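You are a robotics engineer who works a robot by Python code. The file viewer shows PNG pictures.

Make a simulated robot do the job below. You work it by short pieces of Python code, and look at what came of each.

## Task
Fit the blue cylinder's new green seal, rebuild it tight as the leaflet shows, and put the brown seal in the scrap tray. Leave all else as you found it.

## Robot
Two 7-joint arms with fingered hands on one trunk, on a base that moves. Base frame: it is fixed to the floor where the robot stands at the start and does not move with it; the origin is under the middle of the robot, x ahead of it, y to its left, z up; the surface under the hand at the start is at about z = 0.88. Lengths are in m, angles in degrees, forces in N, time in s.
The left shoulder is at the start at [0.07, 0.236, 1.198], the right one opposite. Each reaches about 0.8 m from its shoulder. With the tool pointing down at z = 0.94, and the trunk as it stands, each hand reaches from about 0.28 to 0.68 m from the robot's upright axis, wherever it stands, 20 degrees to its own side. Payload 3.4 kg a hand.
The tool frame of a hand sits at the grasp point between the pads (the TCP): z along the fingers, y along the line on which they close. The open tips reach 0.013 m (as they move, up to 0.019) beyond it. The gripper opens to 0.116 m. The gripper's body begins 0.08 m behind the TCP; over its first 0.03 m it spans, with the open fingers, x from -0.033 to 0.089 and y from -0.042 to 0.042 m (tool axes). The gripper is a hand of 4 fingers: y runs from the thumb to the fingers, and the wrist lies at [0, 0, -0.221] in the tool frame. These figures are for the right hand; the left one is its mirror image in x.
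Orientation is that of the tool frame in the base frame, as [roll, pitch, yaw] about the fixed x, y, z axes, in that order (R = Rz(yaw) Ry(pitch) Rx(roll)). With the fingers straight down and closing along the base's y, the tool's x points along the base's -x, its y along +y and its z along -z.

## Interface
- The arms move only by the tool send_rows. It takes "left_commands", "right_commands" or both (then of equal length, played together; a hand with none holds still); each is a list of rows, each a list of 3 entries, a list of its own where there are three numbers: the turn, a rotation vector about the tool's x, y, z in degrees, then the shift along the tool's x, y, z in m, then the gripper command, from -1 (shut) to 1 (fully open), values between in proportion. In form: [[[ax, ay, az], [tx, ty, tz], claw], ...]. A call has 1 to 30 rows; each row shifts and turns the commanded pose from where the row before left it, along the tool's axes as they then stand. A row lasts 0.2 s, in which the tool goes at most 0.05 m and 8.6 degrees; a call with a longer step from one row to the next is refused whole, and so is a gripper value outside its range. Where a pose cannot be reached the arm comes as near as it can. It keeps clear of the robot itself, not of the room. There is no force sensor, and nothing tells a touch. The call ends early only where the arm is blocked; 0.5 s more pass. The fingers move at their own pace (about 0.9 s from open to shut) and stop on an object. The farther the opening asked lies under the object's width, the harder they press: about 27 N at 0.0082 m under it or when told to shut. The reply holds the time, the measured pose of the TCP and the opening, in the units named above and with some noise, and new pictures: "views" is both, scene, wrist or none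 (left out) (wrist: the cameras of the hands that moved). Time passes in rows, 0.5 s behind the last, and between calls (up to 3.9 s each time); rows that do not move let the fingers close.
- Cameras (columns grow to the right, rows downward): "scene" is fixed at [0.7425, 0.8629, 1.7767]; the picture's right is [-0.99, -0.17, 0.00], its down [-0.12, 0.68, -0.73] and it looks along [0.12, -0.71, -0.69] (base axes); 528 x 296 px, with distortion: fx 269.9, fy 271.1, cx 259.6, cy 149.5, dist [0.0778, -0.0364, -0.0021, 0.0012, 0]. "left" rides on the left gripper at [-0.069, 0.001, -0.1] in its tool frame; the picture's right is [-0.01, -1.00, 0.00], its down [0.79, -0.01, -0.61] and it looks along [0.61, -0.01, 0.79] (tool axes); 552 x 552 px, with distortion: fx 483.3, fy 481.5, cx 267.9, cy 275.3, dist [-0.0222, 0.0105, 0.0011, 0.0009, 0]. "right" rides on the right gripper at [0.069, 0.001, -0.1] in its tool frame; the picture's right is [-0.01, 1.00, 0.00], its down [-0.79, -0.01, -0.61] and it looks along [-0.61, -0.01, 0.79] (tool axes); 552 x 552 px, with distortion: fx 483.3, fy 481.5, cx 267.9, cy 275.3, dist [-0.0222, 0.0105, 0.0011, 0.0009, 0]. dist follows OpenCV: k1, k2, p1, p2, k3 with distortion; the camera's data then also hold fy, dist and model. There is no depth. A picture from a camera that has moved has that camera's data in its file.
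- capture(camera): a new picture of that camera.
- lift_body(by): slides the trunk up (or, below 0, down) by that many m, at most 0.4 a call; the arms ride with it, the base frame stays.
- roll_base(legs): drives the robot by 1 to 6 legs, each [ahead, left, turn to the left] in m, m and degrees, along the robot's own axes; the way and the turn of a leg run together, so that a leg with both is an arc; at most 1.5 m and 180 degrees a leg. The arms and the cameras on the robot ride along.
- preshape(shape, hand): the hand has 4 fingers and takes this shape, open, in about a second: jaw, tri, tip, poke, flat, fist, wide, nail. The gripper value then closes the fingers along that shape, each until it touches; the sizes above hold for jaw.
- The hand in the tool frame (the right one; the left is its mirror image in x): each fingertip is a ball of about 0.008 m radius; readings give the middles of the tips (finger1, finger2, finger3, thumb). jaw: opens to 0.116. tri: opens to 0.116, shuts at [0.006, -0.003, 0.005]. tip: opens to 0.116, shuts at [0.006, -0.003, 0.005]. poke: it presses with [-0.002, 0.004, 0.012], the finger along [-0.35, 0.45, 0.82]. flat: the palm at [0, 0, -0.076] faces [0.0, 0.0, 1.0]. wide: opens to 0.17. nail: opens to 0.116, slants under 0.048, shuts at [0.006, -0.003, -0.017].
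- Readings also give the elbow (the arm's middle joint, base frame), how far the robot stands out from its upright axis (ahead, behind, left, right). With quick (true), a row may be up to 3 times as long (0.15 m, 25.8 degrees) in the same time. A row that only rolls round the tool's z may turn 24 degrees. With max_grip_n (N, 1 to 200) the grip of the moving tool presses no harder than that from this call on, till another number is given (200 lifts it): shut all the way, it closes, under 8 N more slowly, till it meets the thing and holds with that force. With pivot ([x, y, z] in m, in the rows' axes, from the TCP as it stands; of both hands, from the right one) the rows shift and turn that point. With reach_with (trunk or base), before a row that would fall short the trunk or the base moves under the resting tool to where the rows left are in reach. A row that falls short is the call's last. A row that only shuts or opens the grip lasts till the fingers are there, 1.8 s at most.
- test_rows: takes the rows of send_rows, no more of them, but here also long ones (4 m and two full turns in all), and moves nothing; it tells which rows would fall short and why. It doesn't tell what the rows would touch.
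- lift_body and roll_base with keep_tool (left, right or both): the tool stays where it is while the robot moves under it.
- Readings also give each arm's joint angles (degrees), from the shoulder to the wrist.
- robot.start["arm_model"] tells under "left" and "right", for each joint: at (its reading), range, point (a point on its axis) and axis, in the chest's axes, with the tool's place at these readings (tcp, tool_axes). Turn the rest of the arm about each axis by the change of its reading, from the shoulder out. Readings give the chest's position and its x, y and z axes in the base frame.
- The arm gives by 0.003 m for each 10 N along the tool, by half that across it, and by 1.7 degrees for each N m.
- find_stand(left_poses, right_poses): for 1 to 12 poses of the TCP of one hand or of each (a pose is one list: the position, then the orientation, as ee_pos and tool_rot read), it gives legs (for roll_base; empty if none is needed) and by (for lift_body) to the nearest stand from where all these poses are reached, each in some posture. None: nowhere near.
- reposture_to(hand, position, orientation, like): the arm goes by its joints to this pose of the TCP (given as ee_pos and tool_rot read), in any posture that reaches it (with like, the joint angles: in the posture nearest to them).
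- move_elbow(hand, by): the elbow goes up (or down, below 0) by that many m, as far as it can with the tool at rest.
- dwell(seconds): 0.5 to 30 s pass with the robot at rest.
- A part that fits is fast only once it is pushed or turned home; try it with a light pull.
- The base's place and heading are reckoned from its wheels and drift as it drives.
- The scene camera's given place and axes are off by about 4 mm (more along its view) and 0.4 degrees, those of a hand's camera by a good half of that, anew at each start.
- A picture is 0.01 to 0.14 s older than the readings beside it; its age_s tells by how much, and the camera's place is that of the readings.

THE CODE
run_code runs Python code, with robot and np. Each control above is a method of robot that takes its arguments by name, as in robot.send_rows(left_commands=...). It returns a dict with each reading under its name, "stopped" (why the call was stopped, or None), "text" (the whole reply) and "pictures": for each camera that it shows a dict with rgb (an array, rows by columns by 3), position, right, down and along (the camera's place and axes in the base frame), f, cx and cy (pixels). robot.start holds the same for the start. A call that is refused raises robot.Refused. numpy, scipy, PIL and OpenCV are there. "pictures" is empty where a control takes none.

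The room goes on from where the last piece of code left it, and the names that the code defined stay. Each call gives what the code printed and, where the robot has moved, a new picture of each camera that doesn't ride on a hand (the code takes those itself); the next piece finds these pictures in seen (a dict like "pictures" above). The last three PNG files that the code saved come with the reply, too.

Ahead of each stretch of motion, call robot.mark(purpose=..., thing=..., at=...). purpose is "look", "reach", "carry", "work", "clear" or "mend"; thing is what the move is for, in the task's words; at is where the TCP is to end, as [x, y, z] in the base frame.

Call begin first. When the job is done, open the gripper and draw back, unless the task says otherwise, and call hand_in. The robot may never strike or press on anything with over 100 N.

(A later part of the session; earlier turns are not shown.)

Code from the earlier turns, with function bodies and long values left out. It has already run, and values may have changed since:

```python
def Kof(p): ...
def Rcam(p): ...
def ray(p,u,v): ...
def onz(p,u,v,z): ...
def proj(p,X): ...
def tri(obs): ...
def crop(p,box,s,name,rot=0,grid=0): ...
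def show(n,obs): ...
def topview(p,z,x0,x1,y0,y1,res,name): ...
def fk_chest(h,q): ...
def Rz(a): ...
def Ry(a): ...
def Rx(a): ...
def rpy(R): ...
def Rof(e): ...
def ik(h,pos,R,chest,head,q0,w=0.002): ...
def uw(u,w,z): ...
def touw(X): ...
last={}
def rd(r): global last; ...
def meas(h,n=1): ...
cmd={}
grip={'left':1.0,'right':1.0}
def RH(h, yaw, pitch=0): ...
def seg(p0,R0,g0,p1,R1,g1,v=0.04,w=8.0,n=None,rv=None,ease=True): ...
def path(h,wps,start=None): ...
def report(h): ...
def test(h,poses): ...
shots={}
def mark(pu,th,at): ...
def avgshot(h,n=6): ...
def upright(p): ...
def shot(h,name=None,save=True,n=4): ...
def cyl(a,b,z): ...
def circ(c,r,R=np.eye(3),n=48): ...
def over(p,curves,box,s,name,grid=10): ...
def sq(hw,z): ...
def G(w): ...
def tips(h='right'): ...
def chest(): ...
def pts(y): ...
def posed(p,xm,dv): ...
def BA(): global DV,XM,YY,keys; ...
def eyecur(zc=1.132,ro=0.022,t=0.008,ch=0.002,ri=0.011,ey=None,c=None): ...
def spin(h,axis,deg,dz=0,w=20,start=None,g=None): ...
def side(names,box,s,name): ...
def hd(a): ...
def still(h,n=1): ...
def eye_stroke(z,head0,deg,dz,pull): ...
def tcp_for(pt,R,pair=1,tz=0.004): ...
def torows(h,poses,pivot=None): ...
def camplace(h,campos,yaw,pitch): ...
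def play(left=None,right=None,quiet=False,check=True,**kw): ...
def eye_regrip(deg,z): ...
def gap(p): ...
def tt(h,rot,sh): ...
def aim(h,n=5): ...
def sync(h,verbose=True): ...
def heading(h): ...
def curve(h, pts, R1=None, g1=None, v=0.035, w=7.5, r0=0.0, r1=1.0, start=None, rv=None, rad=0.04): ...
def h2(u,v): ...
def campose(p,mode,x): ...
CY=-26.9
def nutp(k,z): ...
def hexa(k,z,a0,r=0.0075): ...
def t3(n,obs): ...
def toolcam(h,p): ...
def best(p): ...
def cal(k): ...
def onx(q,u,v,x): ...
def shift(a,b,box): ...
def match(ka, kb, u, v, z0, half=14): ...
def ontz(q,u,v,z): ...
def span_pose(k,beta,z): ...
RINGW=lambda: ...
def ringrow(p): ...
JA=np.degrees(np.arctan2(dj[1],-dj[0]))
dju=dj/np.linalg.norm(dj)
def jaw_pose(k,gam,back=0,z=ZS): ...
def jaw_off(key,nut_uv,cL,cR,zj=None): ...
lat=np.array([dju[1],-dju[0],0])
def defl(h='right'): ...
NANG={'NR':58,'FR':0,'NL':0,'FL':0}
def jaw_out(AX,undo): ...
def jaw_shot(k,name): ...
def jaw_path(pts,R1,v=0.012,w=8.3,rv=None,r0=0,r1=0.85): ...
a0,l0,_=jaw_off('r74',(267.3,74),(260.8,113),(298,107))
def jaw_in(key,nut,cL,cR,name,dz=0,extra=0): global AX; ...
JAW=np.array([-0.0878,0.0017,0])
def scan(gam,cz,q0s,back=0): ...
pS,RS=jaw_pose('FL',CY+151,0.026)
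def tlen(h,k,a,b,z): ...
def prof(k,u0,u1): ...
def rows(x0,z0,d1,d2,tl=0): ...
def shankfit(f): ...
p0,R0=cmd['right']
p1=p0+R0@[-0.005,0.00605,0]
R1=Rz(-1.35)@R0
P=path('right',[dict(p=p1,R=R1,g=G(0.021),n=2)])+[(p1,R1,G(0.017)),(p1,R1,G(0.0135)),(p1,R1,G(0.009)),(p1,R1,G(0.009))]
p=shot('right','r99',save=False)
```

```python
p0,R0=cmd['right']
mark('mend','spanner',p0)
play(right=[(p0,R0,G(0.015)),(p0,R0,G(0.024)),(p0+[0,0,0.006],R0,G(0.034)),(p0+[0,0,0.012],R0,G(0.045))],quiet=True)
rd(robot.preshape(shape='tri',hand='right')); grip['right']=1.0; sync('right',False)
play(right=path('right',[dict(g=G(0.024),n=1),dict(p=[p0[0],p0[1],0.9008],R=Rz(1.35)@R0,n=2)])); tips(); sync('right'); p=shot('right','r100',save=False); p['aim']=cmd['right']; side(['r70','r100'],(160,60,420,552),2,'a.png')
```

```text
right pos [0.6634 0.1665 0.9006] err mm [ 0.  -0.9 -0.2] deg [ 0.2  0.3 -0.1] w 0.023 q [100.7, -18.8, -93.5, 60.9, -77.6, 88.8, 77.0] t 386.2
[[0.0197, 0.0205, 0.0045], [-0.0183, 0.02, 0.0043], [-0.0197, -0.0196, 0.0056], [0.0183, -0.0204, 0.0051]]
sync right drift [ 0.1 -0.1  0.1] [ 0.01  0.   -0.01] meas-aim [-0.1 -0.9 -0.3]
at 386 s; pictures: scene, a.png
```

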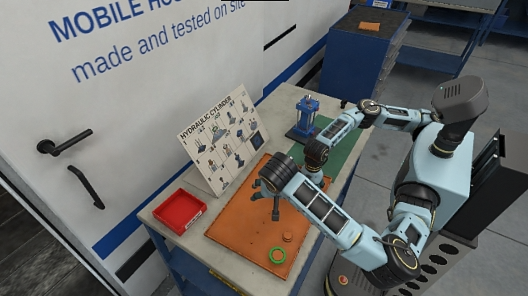

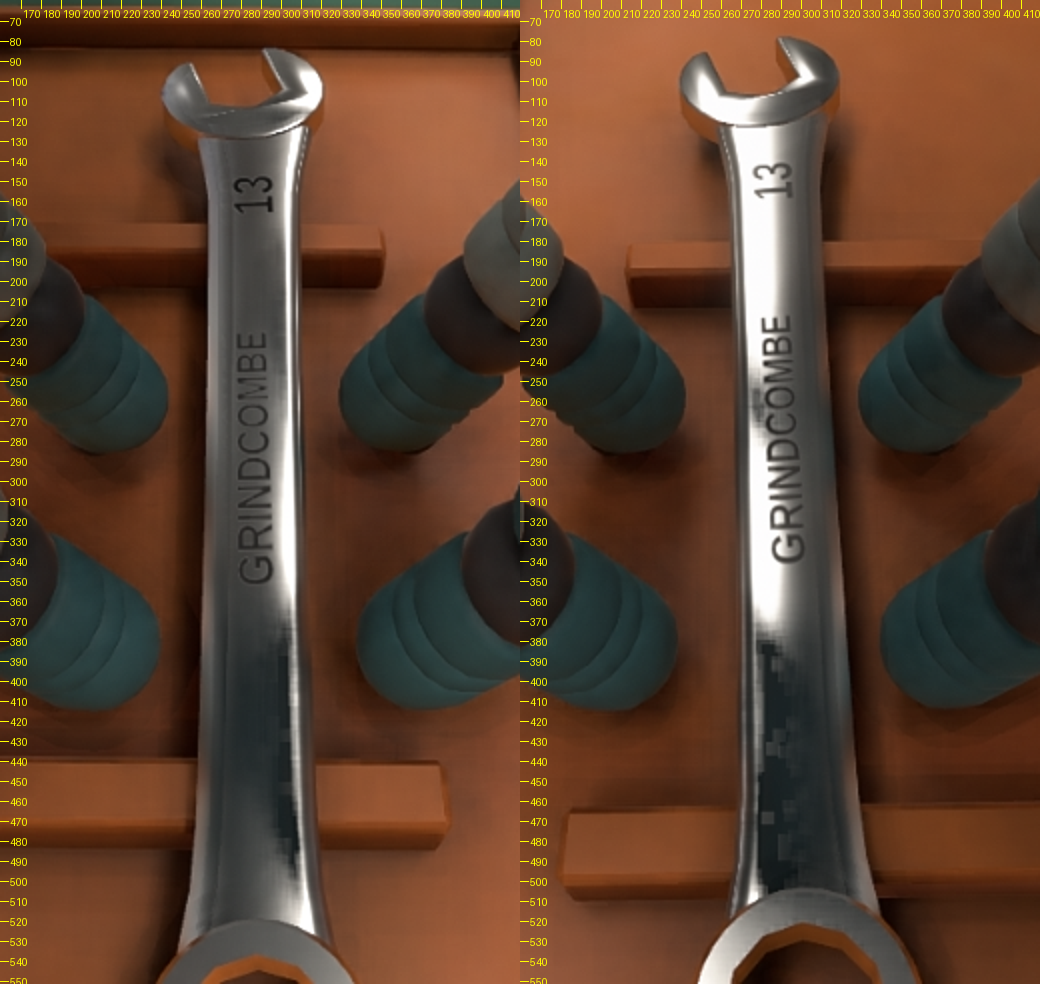

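```python
p0,R0=cmd['right']; p1=p0+R0@[-0.0015,-0.00165,0]; p1[2]=0.9007; R1=Rz(1.0)@R0
mark('reach','spanner',p1)
play(right=[(p1,R1,grip['right']),(p1,R1,G(0.016)),(p1,R1,-1.0),(p1,R1,-1.0)],max_grip_n=6); tips(); sync('right',False); p=shot('right','r101',save=False); p['aim']=cmd['right']; side(['r71','r101'],(160,60,420,552),2,'a.png')
```

```text
right pos [0.6644 0.1674 0.9006] err mm [-1.1 -0.9 -0.1] deg [ 0.2 -0.1 -0.1] w 0.0151 q [100.6, -18.9, -93.5, 60.7, -77.9, 88.5, 75.9] t 387.7
[[0.0189, 0.0113, 0.0031], [-0.0185, 0.0128, 0.0037], [-0.0189, -0.0119, 0.0037], [0.0189, -0.0128, 0.0032]]
at 388 s; pictures: scene, a.png
```

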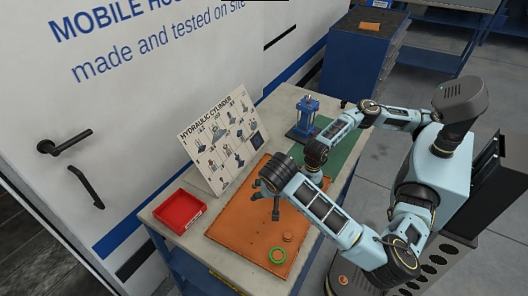

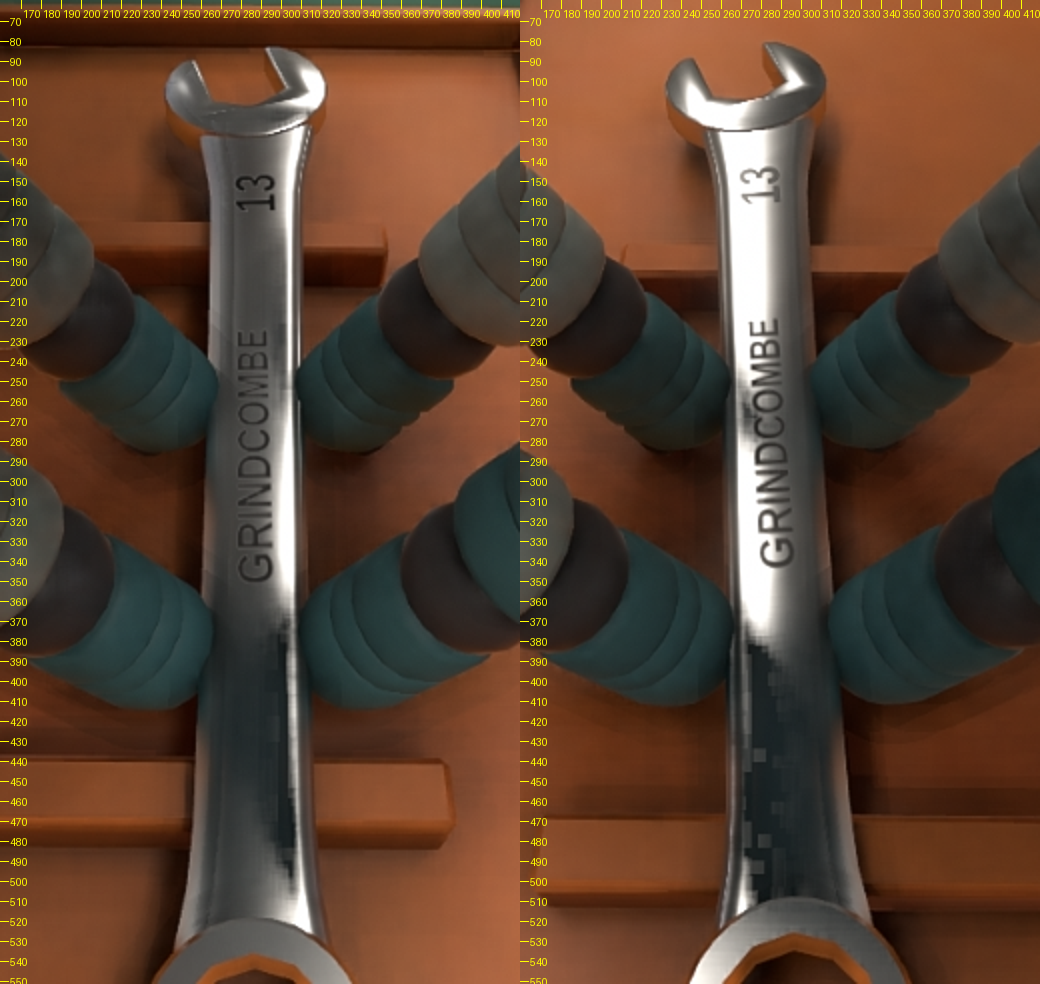

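```python
p1,R1=cmd['right']; mark('carry','spanner',pS)
play(right=path('right',[dict(p=p1+[0,0,0.005],n=1),dict(p=p1+[0,0,0.025],n=2)])); tips(); sync('right',False); p=shot('right','r102',save=False); p['aim']=cmd['right']
side(['r101','r102'],(220,60,360,552),2,'a.png'); side(['r72','r102'],(230,60,340,140),7,'b.png')
```

```text
right pos [0.665  0.1687 0.9247] err mm [-0.2  0.3 -0.8] deg [ 0.2 -0.1 -0.1] w 0.0154 q [103.1, -19.2, -91.4, 59.5, -76.5, 91.0, 75.5] t 388.9
[[0.0189, 0.0113, 0.0031], [-0.0185, 0.0128, 0.0037], [-0.0189, -0.0119, 0.0037], [0.0189, -0.0128, 0.0032]]
at 389 s; pictures: scene, a.png, b.png
```

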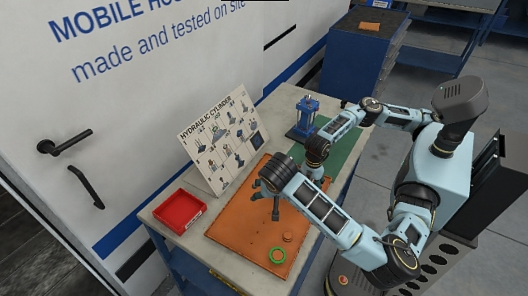

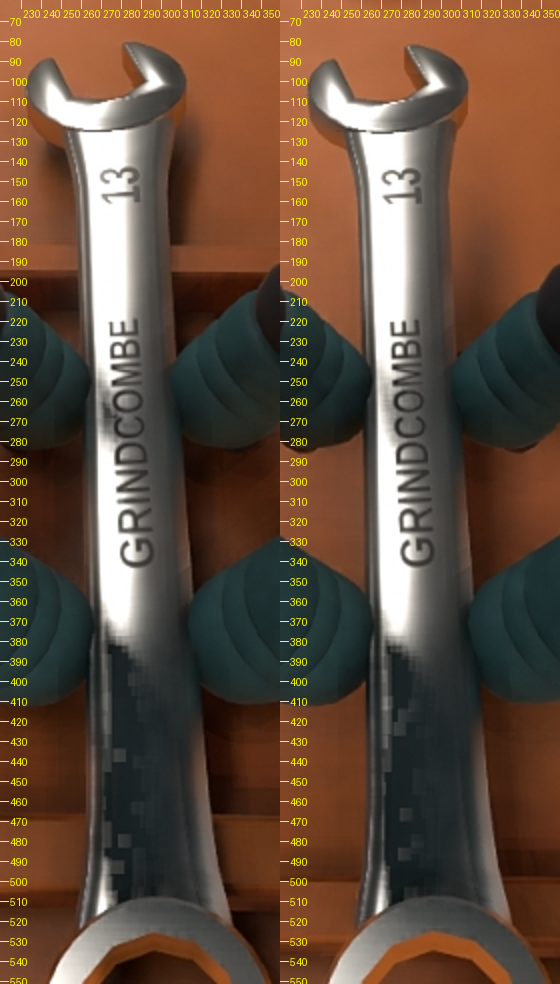

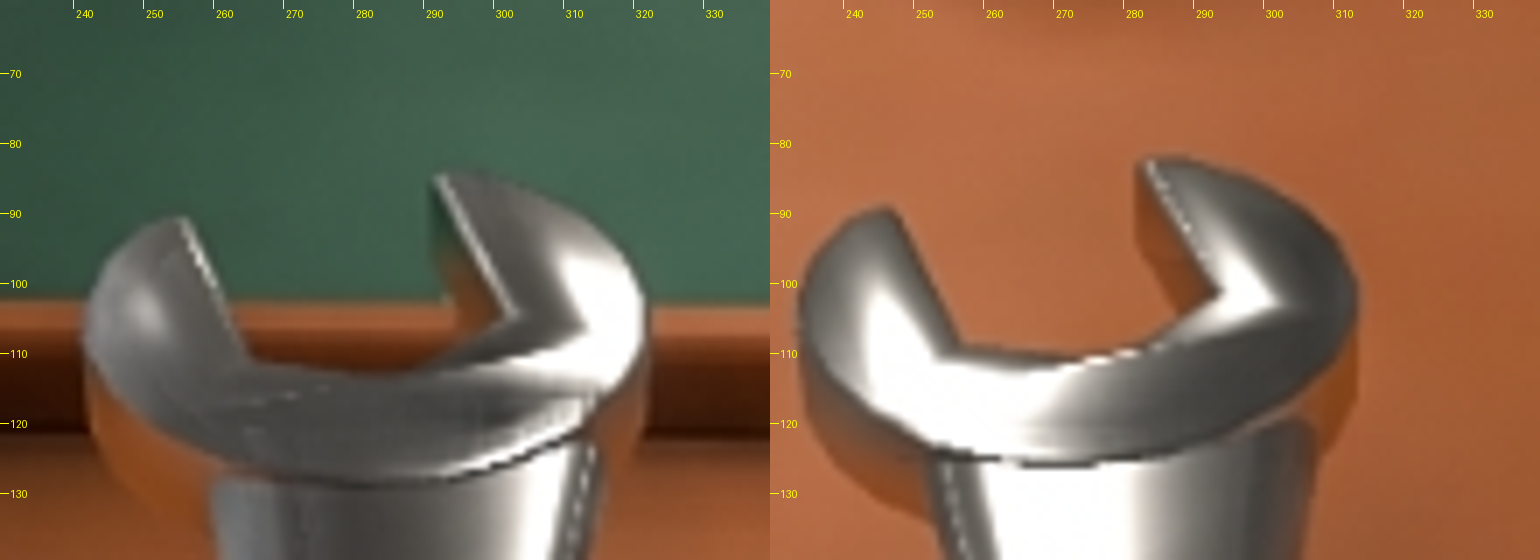

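```python
def setjaw(key,cL,cR,tL,tR,zj=0.003):
    global JAW,JA,dju,lat
    q=toolcam('right',shots[key]); a,b,c,d=[ontz(q,*x,zj) for x in (cL,cR,tL,tR)]
    v=((c-a)+(d-b))/2; v[2]=0; n=(b-a); ang=np.degrees(np.arctan2(v[1],-v[0])); ang2=np.degrees(np.arctan2(-n[0],-n[1]))
    print('jaw angle',ang.round(1),ang2.round(1),'width',np.linalg.norm(n).round(4),'centre',((a+b)/2+0.00375*dju).round(4)); return (a+b)/2,ang,ang2
setjaw('r72',(265,110.5),(303.5,104.8),(256,90.5),(292.5,84.5))
m,_,_=setjaw('r102',(256.8,108.8),(294.5,101.5),(246.5,89),(283.5,82.5))
JA=17.4; dju=np.array([-np.cos(np.radians(JA)),np.sin(np.radians(JA)),0]); lat=np.array([dju[1],-dju[0],0]); JAW=(m+0.00375*dju)*[1,1,0]; print(JAW)
GAM=CY+152.5
pS,RS=jaw_pose('FL',GAM,0.026,z=1.0752); pA,_=jaw_pose('FL',GAM,0.06,z=1.08)
mark('reach','far-left nut with the spanner',pS)
P=curve('right',[[0.665,0.14,1.0],[0.675,0.03,1.08],pA,pS],RS,v=0.02,w=7.5,r0=0.05,r1=0.97,rad=0.03)
print(len(P)); test('right',P)
for p,R,g in P[::2]: print(p.round(3),(p+R@JAW).round(3))
```

```text
jaw angle 15.6 13.7 width 0.0143 centre [-0.0906  0.0011  0.003 ]
jaw angle 17.8 18.0 width 0.0143 centre [-0.0922  0.0042  0.003 ]
[-0.09216935  0.00432739  0.        ]
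23
every row is in reach
right fingertips at the last pose, as now bent (base frame): [[0.701, -0.063, 1.072], [0.714, -0.098, 1.071], [0.69, -0.106, 1.071], [0.678, -0.07, 1.072]]
[0.665 0.167 0.93 ] [0.689 0.256 0.93 ]
[0.665 0.157 0.955] [0.7   0.243 0.955]
[0.665 0.145 0.984] [0.721 0.219 0.984]
[0.666 0.126 1.009] [0.739 0.183 1.009]
[0.669 0.101 1.028] [0.753 0.137 1.028]
[0.671 0.075 1.047] [0.762 0.089 1.047]
[0.673 0.05  1.065] [0.765 0.039 1.065]
[0.675 0.021 1.078] [ 0.761 -0.013  1.078]
[ 0.675 -0.011  1.08 ] [ 0.75  -0.065  1.08 ]
[ 0.676 -0.042  1.08 ] [ 0.734 -0.114  1.08 ]
[ 0.686 -0.072  1.077] [ 0.723 -0.156  1.077]
[ 0.696 -0.084  1.075] [ 0.728 -0.17   1.075]
at 389 s; pictures: scene
```

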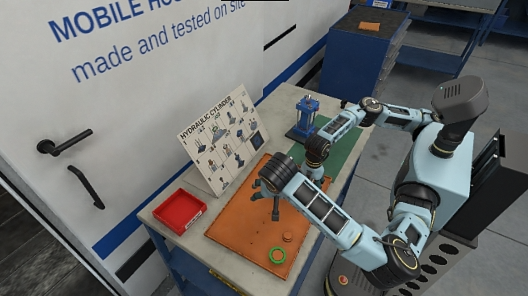

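```python
play(right=P); tips(); jaw_shot('FL','r103'); crop(shots['r103'],(220,45,330,135),9,'a.png',grid=10)
```

```text
right pos [ 0.6959 -0.0849  1.0748] err mm [ 0.4 -0.6 -0.4] deg [-0.2  0.2  0.2] w 0.0154 q [142.6, -4.0, -145.2, 57.9, -17.7, 88.4, 171.8] t 393.9
[[0.0189, 0.0113, 0.0031], [-0.0185, 0.0128, 0.0037], [-0.0189, -0.0119, 0.0037], [0.0189, -0.0128, 0.0032]]
pred nut [[254.1  58. ]]
at 394 s; pictures: scene, a.png
```

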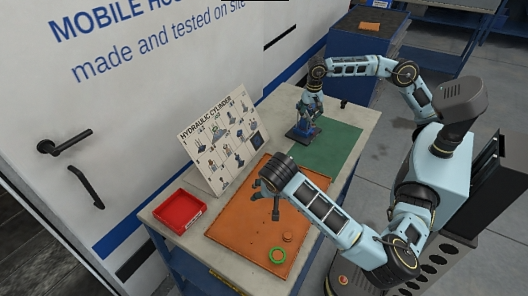

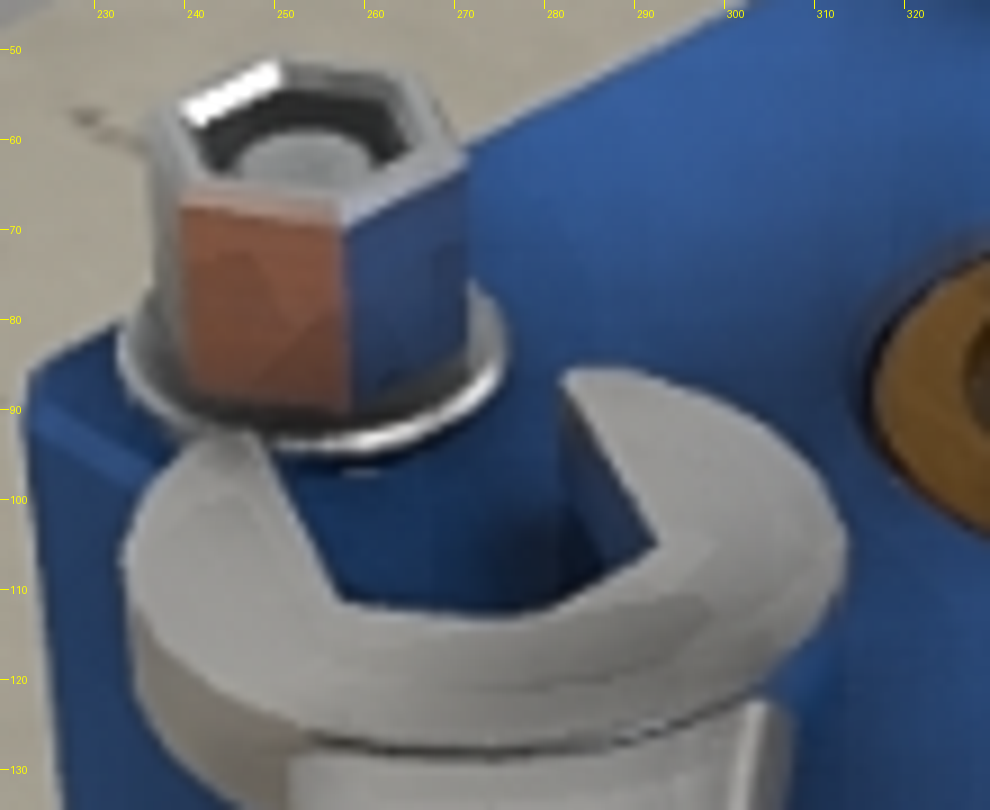

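```python
jaw_off('r103',(253.5,59.3),(257.3,111.3),(293,105),0.003); jaw_off('r103',(253.5,59.3),(257.3,111.3),(293,105),0.0043)
print(a0,l0)
side(['r102','r103'],(220,60,360,552),2,'a.png')
```

```text
nut-jaw along 26.2 left -0.45 jaw [-0.0903  0.0045  0.003 ]
nut-jaw along 24.3 left 0.11 jaw [-0.0922  0.0045  0.0043]
0.014960947871311445 -0.0005779494020200569
at 394 s; pictures: a.png
```

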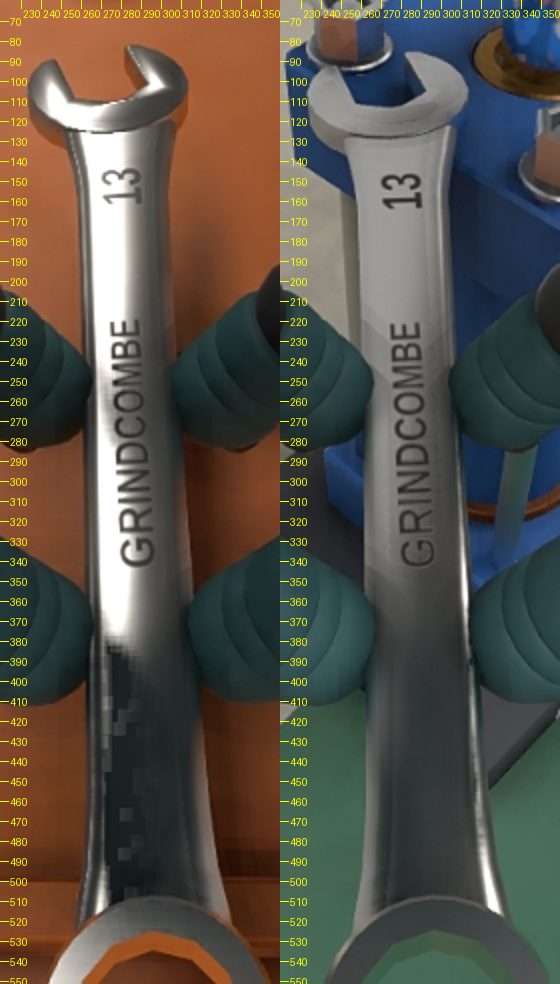

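```python
mark('work','far-left nut',nutp('FL',1.076))
p0,R0=cmd['right']; j0=p0+R0@JAW; j1=j0+R0@(dju*0.0242+lat*0.0001)+[0,0,0.0012]; R1=Rz(-1.0)@R0
P=[]
for f,fz in ((0.2,1),(0.42,1),(0.62,1),(0.82,1),(1,1)):
    R=Rz(-1.0*min(1,f/0.62))@R0; j=j0+(j1-j0)*f; j[2]=j1[2]; P.append((j-R@JAW,R,-1.0))
play(right=P); defl(); sync('right',False); p=shot('right','r104',save=False); p['aim']=cmd['right']; crop(p,(220,60,330,140),8,'a.png',grid=10)
AX=cmd['right'][0]+cmd['right'][1]@JAW; print(AX,nutp('FL',0))
```

```text
right pos [ 0.7108 -0.1035  1.0755] err mm [-0.9 -0.  -1. ] deg [-0.1  0.1 -0. ] w 0.0154 q [136.6, -2.2, -140.6, 50.4, -24.6, 92.2, 172.7] t 395.4
  tool-frame err mm [ 0.3 -0.9  1. ] deg [ 0.1 -0.1  0. ] tips y [11.3, 13.5, -11.9, -12.8] z [3.1, 3.0, 3.7, 3.2]
[ 0.74291578 -0.190292    1.07659594] [ 0.74354831 -0.19160241  0.        ]
at 395 s; pictures: scene, a.png
```

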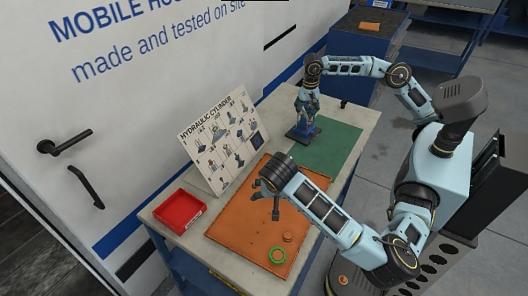

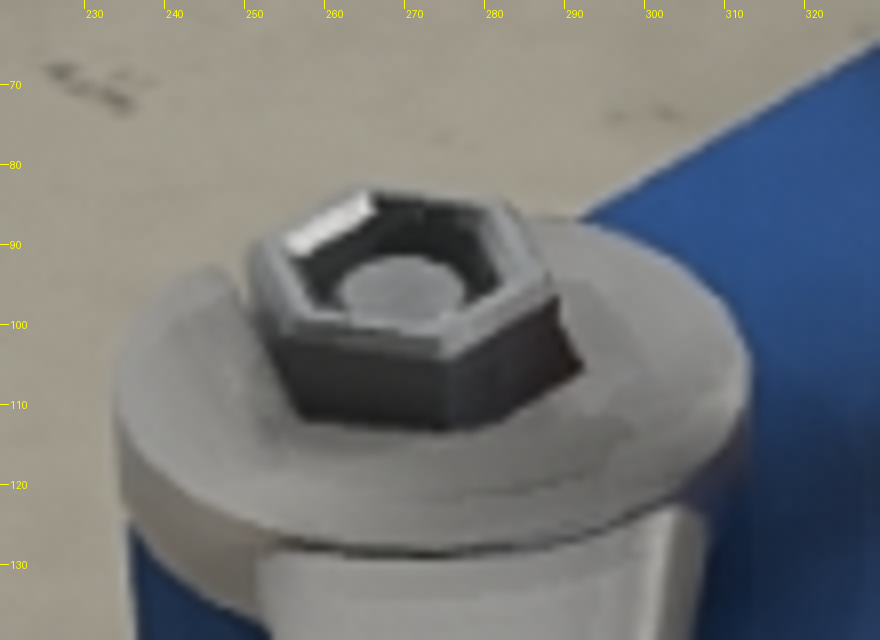

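```python
p0,R0=cmd['right']; p1=p0+R0@(dju*0.001); AX=p1+R0@JAW
P=spin('right',AX,28.5,w=3,start=(p1,R0,-1.0))
play(right=P); defl(); sync('right',False); p=shot('right','r105'); p['aim']=cmd['right']; crop(p,(220,60,330,140),8,'a.png',grid=10)
```

```text
right pos [ 0.6736 -0.1297  1.0765] err mm [-0.8  0.2 -0.1] deg [ 0.1 -0.1 -0.1] w 0.0137 q [139.0, 11.9, -130.0, 66.4, -37.0, 90.8, 150.6] t 398.5
  tool-frame err mm [ 0.7 -0.4  0.1] deg [-0.1 -0.   0.1] tips y [14.7, 14.8, -11.0, -10.7] z [3.8, 4.0, 2.6, 2.9]
at 399 s; pictures: scene, r105.png, a.png
```

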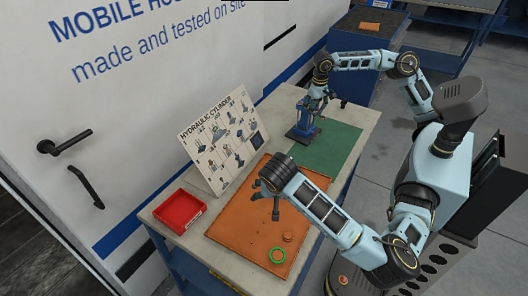

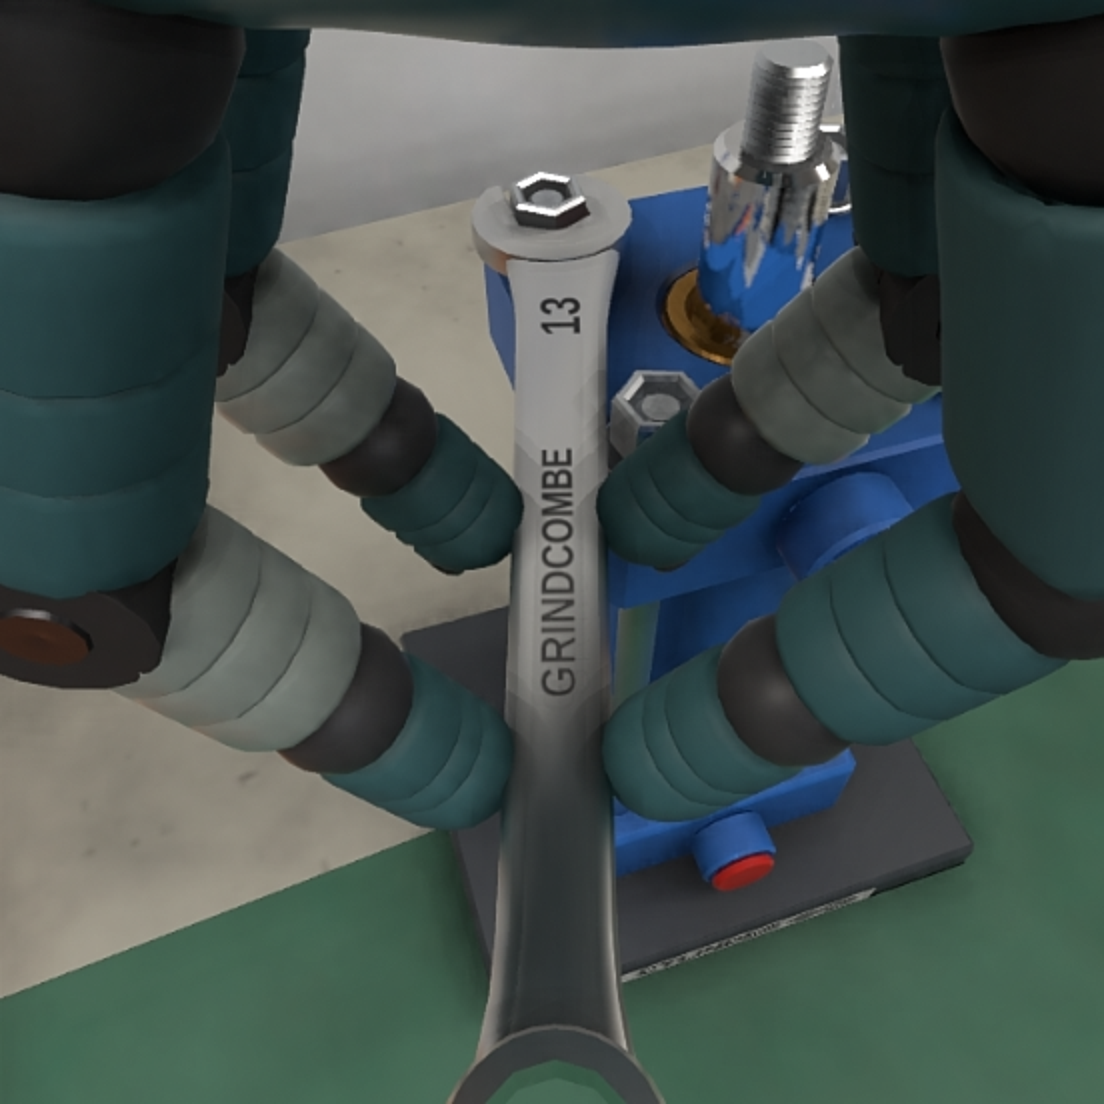

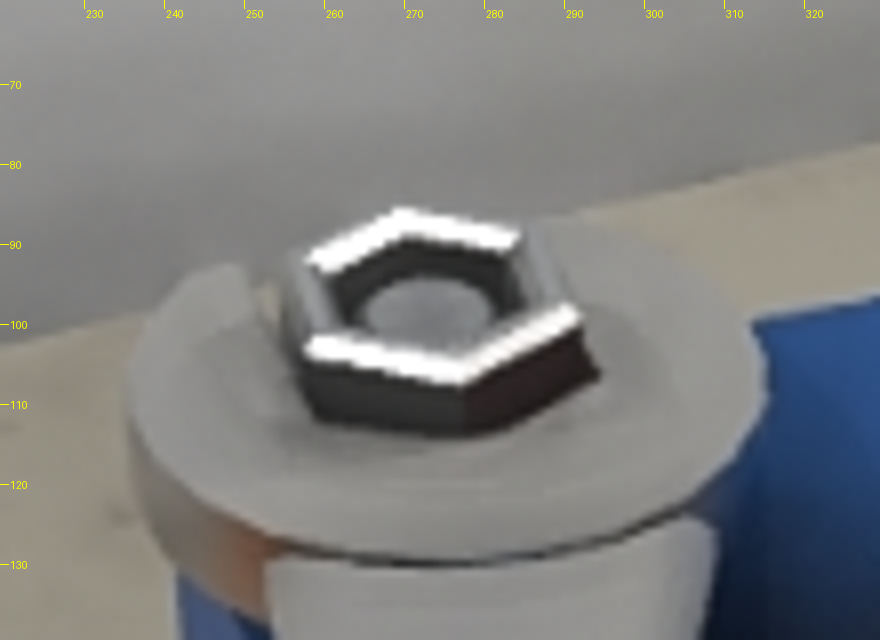

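```python
NANG['FL']=24
pR=np.array([0.6703,0.1655,0.9012])-0.002*hd(71.4); RR=RH('right',71.4)
mark('carry','spanner to the ribs',pR)
P=spin('right',AX,-3.5,w=3.5); p,R,g=P[-1]
P+=path('right',[dict(p=p-R@dju*0.004+[0,0,0.006],n=1),dict(p=p-R@dju*0.007+[0,0,0.016],n=1)],start=P[-1])
p=P[-1][0]
P+=curve('right',[p+[-0.015,0.06,0.005],[0.655,0.07,1.03],pR+[0,-0.01,0.04],pR],RR,v=0.022,w=7.5,r0=0.08,r1=0.85,start=P[-1],rad=0.03)
print(len(P))
for p,R,g in P[::2]: print(p.round(3),(p+R@JAW).round(3))
play(right=P); tips(); sync('right',False); p=shot('right','r106'); p['aim']=cmd['right']
```

```text
26
[ 0.678 -0.125  1.076] [ 0.743 -0.191  1.076]
[ 0.672 -0.122  1.092] [ 0.737 -0.187  1.092]
[ 0.668 -0.105  1.094] [ 0.733 -0.17   1.094]
[ 0.66  -0.071  1.095] [ 0.735 -0.124  1.095]
[ 0.657 -0.037  1.085] [ 0.743 -0.07   1.085]
[ 0.656 -0.006  1.069] [ 0.748 -0.015  1.069]
[0.656 0.026 1.053] [0.747 0.04  1.053]
[0.655 0.057 1.036] [0.74  0.094 1.036]
[0.658 0.085 1.014] [0.73  0.142 1.014]
[0.662 0.109 0.989] [0.717 0.183 0.989]
[0.666 0.133 0.963] [0.701 0.218 0.963]
[0.669 0.154 0.935] [0.695 0.242 0.935]
[0.67  0.162 0.906] [0.695 0.251 0.906]
right pos [0.6674 0.164  0.9023] err mm [-2.3  0.4  1.1] deg [0.  0.1 0. ] w 0.0149 q [112.9, -20.8, -108.1, 60.0, -57.9, 79.6, 71.9] t 404.2
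[[0.0189, 0.0147, 0.0038], [-0.0191, 0.0148, 0.004], [-0.0192, -0.011, 0.0026], [0.0197, -0.0096, 0.0018]]
at 404 s; pictures: scene, r106.png
```

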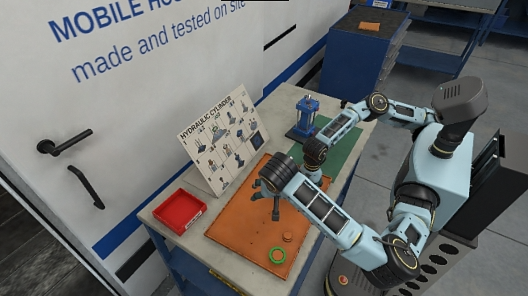

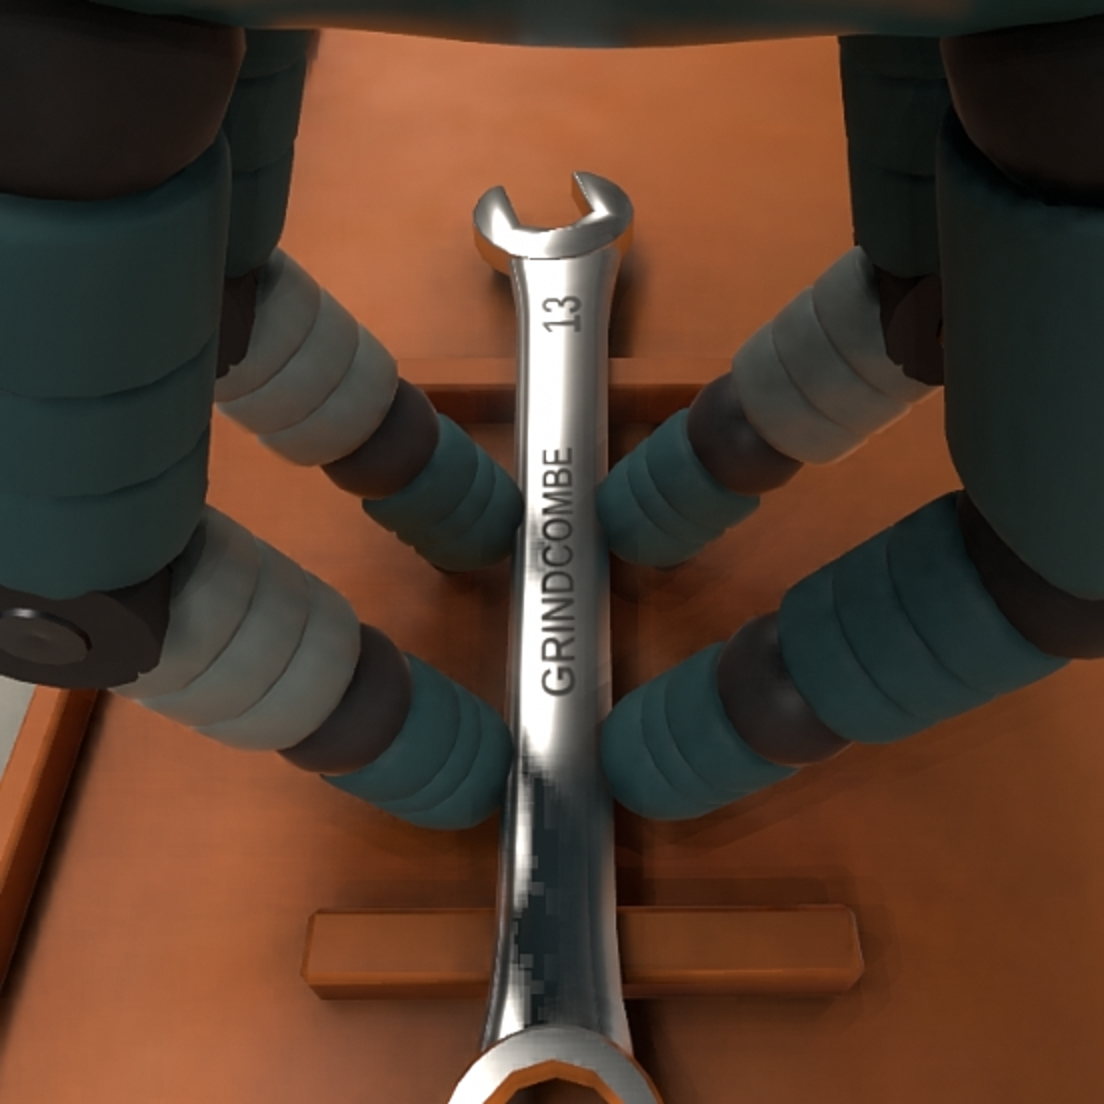

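```python
p0,R0=cmd['right']; RIB_GRASP3=(p0+R0@[0,0.002,0],R0.copy())
mark('clear','spanner',p0+[0,0,0.22])
play(right=[(p0,R0,G(0.018)),(p0,R0,G(0.03)),(p0+[0,0,0.008],R0,G(0.036)),(p0+[0,0,0.025],R0,G(0.045))],quiet=True); sync('right',False); p=shot('right','ribs_placed'); p['aim']=cmd['right']
r=rd(robot.lift_body(by=0.2)); print(r['stopped'],r['chest position'])
r=rd(robot.preshape(shape='flat',hand='right')); grip['right']=1.0; sync('right'); sync('left'); tips(); report('right'); shot('right','r107')
```

```text
None [0.2309, 0.1498, 1.2776]
sync right drift [  0.6  -0.8 201.2] [-0.01  0.03  0.  ] meas-aim [ 1.5  0.7 -1.1]
sync left drift [  0.   0. 200.] [ 0. -0. -0.] meas-aim [-0.5  1.5  0.5]
[[0.0183, 0.0312, 0.0162], [-0.0192, 0.0137, 0.0143], [-0.0181, -0.0112, 0.0136], [0.0175, 0.0205, 0.0017]]
right pos [0.6716 0.1637 1.1267] err mm [ 1.5  0.7 -1.1] deg [ 0.   0.1 -0. ] w 0.0003 q [114.8, -20.6, -106.1, 58.5, -57.0, 82.3, 71.1] t 409.8
at 410 s; pictures: scene, ribs_placed.png, r107.png
```

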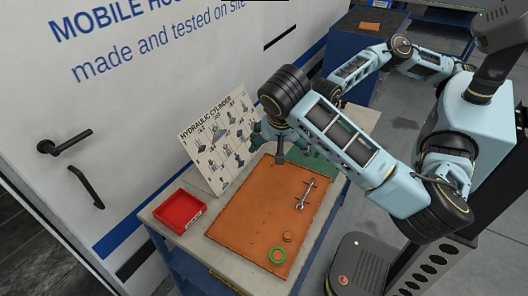

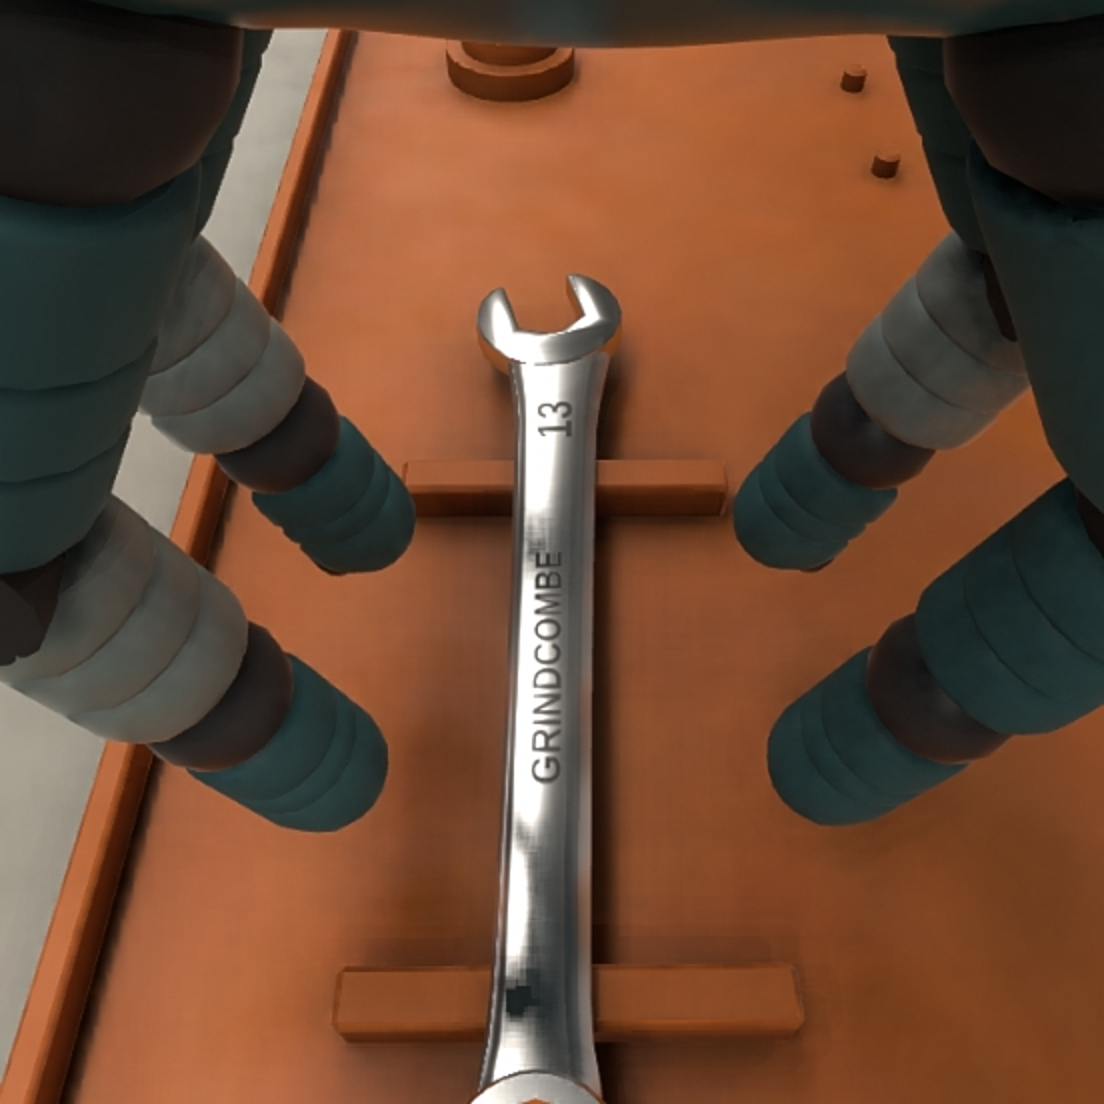

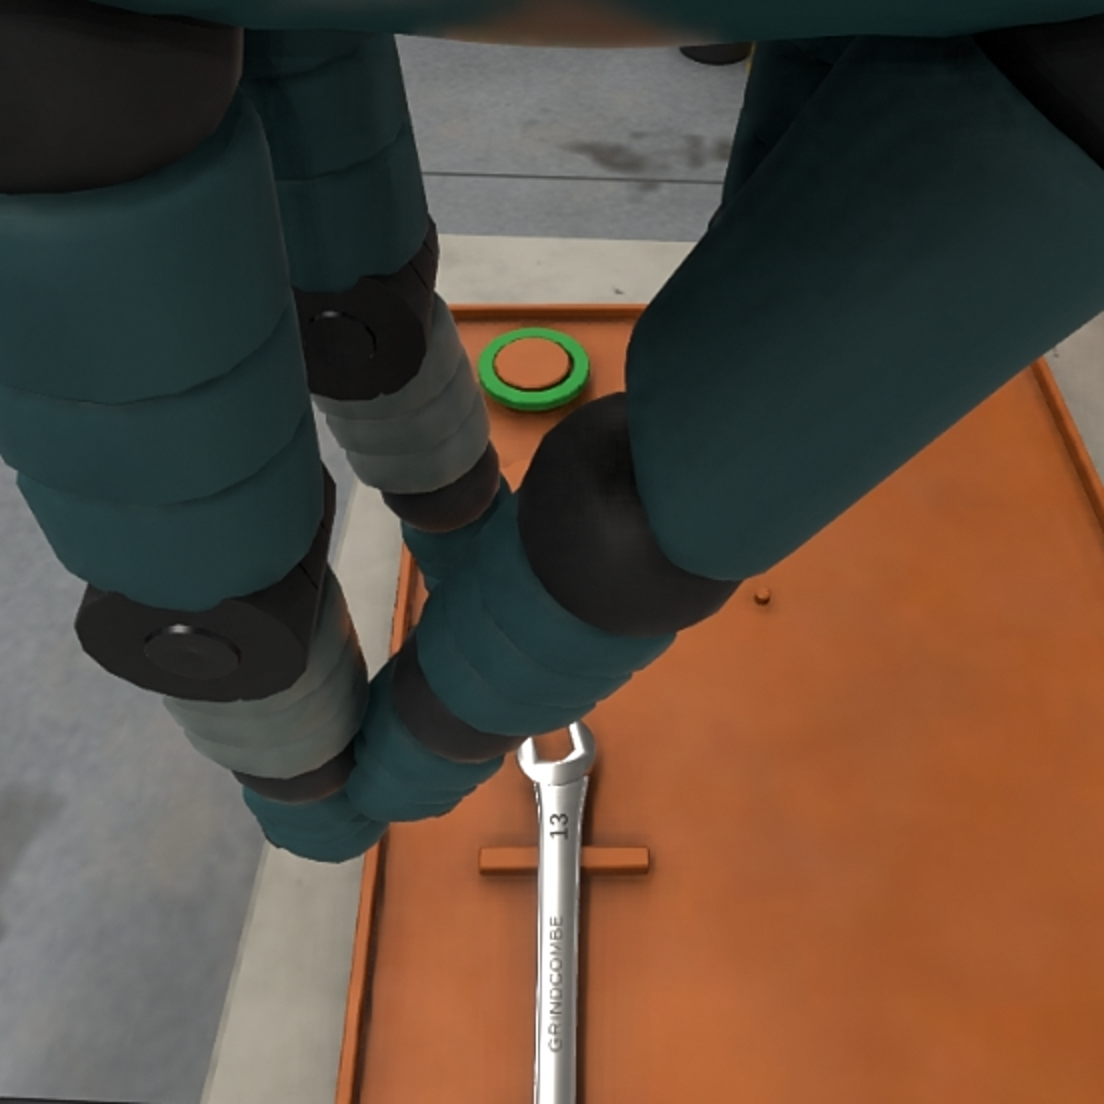

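```python
F1=np.array([0.0185,0.0315,0.0160])
def fpose(k,H,th,r,z): R=RH('right',H); return nutp(k,z)+r*hd(th)-R@F1,R
H=140; p1,R1=fpose('NL',H,H,0.0185,1.0728)
mark('reach','near-left nut',p1)
P=curve('right',[p1+[0,0.01,0.045],p1],R1,v=0.035,r1=0.85,rad=0.03)
play(right=P); tips(); sync('right'); p=shot('right','r108',save=False); p['aim']=cmd['right']
q=cal('r108'); over(q,[hexa('NL',1.0747,39),circ(cmd['right'][0]+R1@F1,0.008,Rcam(q))],(60,300,300,552),4,'a.png')
```

```text
right pos [ 0.6842 -0.1197  1.0872] err mm [ 0.3 -2.2 -1.6] deg [ 0.  -0.  -0.1] w 0.0003 q [107.2, 23.0, -108.3, 81.7, -72.5, 81.3, -16.0] t 413.0
[[0.0186, 0.0317, 0.0144], [-0.0193, 0.009, 0.0132], [-0.0189, -0.0111, 0.0143], [0.0173, 0.0206, 0.0028]]
sync right drift [-0.3 -0.5 -0.4] [-0.01  0.02 -0.04] meas-aim [ 0.6 -1.6 -1.2]
at 413 s; pictures: scene, a.png
```

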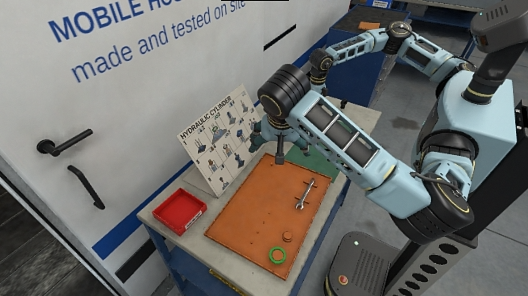

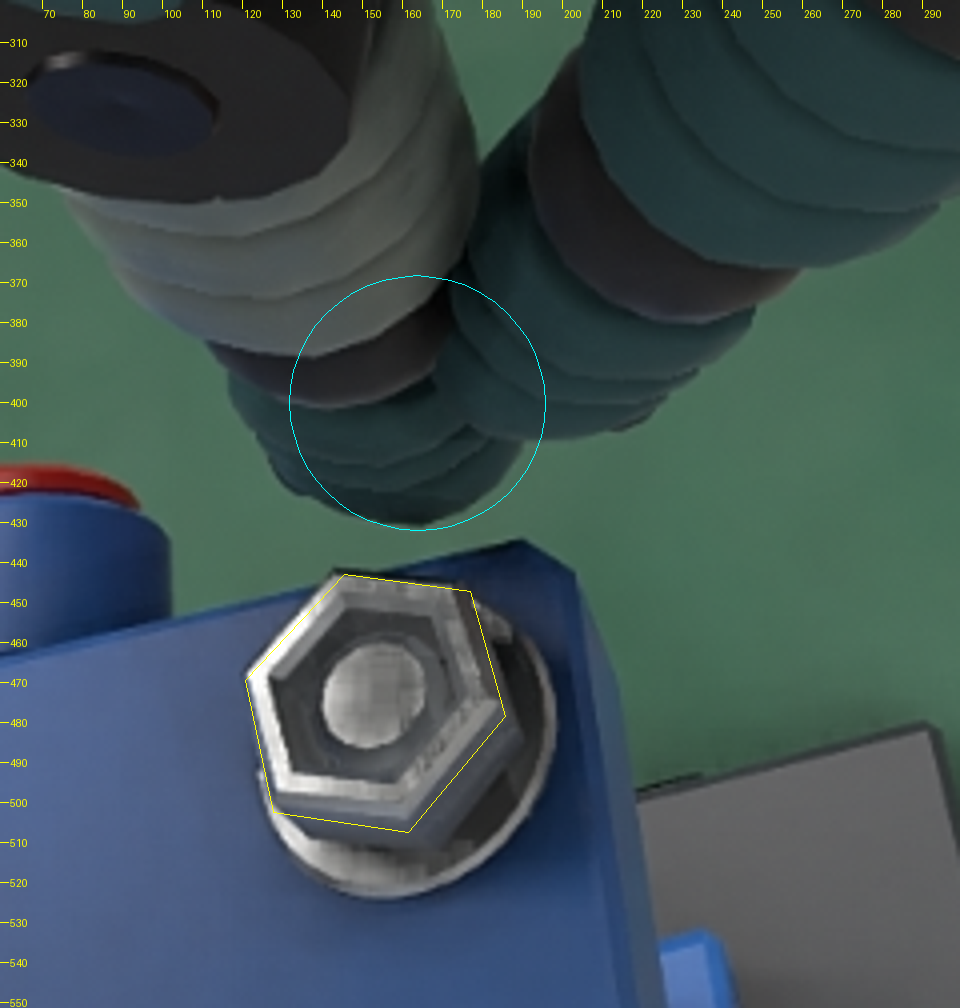

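```python
F1=np.array([0.0185,0.0323,0.0150])
def orb(k,H,th0,th1,z0,z1,r=0.0133,step=22.5,r_in=None,r_out=None):
    n=max(1,int(np.ceil(abs(th1-th0)/step))); P=[]
    for i in range(1,n+1):
        f=i/n; rr=r
        if r_in and i==1: rr=(r+r_in)/2
        if r_out and i==n: rr=r_out
        P.append((*fpose(k,H,th0+(th1-th0)*f,rr,z0+(z1-z0)*f),grip['right']))
    return P
mark('work','near-left nut',cmd['right'][0])
P=[(*fpose('NL',H,H-10,0.0133,1.0728),1.0)]+orb('NL',H,H-10,H+10,1.0728,1.0728,step=10)
play(right=P); defl(); sync('right',False); p=shot('right','r109',save=False); p['aim']=cmd['right']
q=cal('r109'); over(q,[hexa('NL',1.0747,39)],(60,340,260,552),4,'a.png')
```

```text
right pos [ 0.6868 -0.1216  1.0877] err mm [-0.3  0.6 -0.1] deg [ 0.  -0.  -0.1] w 0.0003 q [106.9, 22.7, -108.3, 80.4, -72.6, 81.4, -16.9] t 413.9
  tool-frame err mm [-0.6 -0.3  0.1] deg [0.  0.  0.1] tips y [31.7, 9.0, -11.1, 20.6] z [14.4, 13.2, 14.3, 2.8]
at 414 s; pictures: scene, a.png
```

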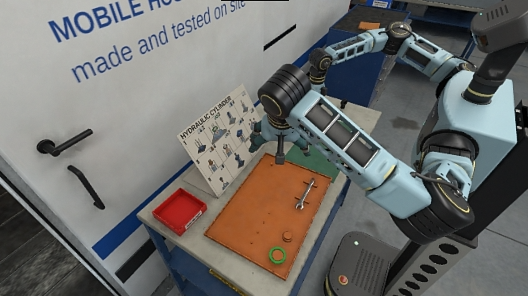

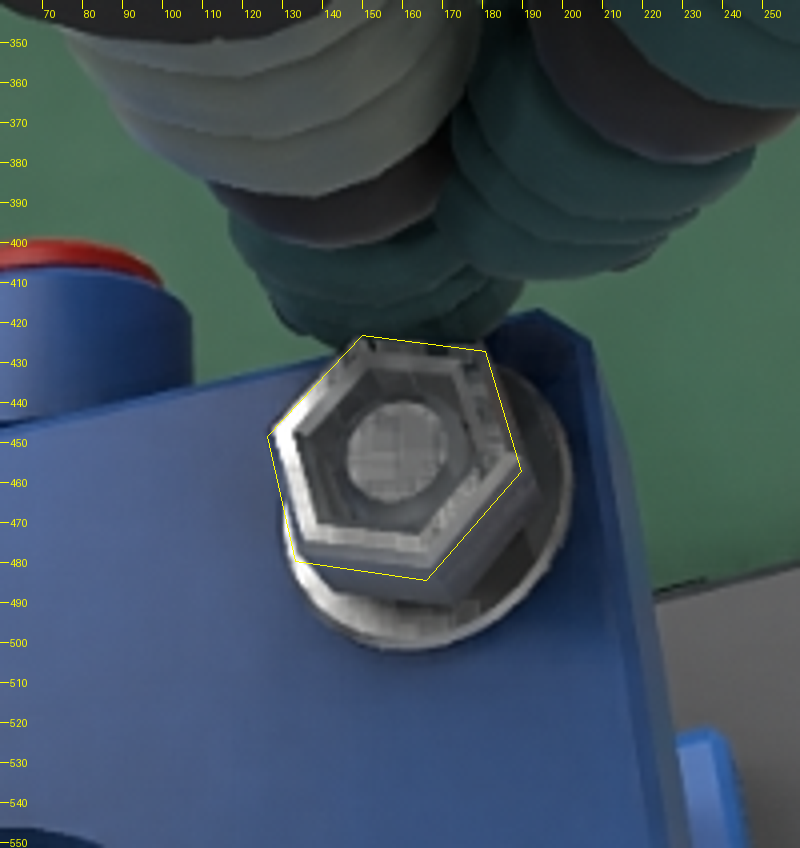

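```python
P=[(*fpose('NL',H,H+12,0.0120,1.0724),1.0)]+orb('NL',H,H+12,H+32,1.0724,1.0724,r=0.012,step=10)
play(right=P); defl(); sync('right',False); p=shot('right','r110',save=False); p['aim']=cmd['right']
q=cal('r110'); over(q,[hexa('NL',1.0747,39)],(60,340,260,552),4,'a.png')
```

```text
right pos [ 0.6865 -0.1275  1.0886] err mm [-0.2 -0.4  1.2] deg [ 0.1  0.1 -0.3] w 0.0003 q [106.8, 23.3, -108.4, 80.3, -72.6, 81.5, -17.4] t 415.1
  tool-frame err mm [ 0.1  0.4 -1.2] deg [ 0.  -0.1  0.3] tips y [31.7, 9.0, -11.1, 20.6] z [14.4, 13.2, 14.3, 2.8]
at 415 s; pictures: scene, a.png
```

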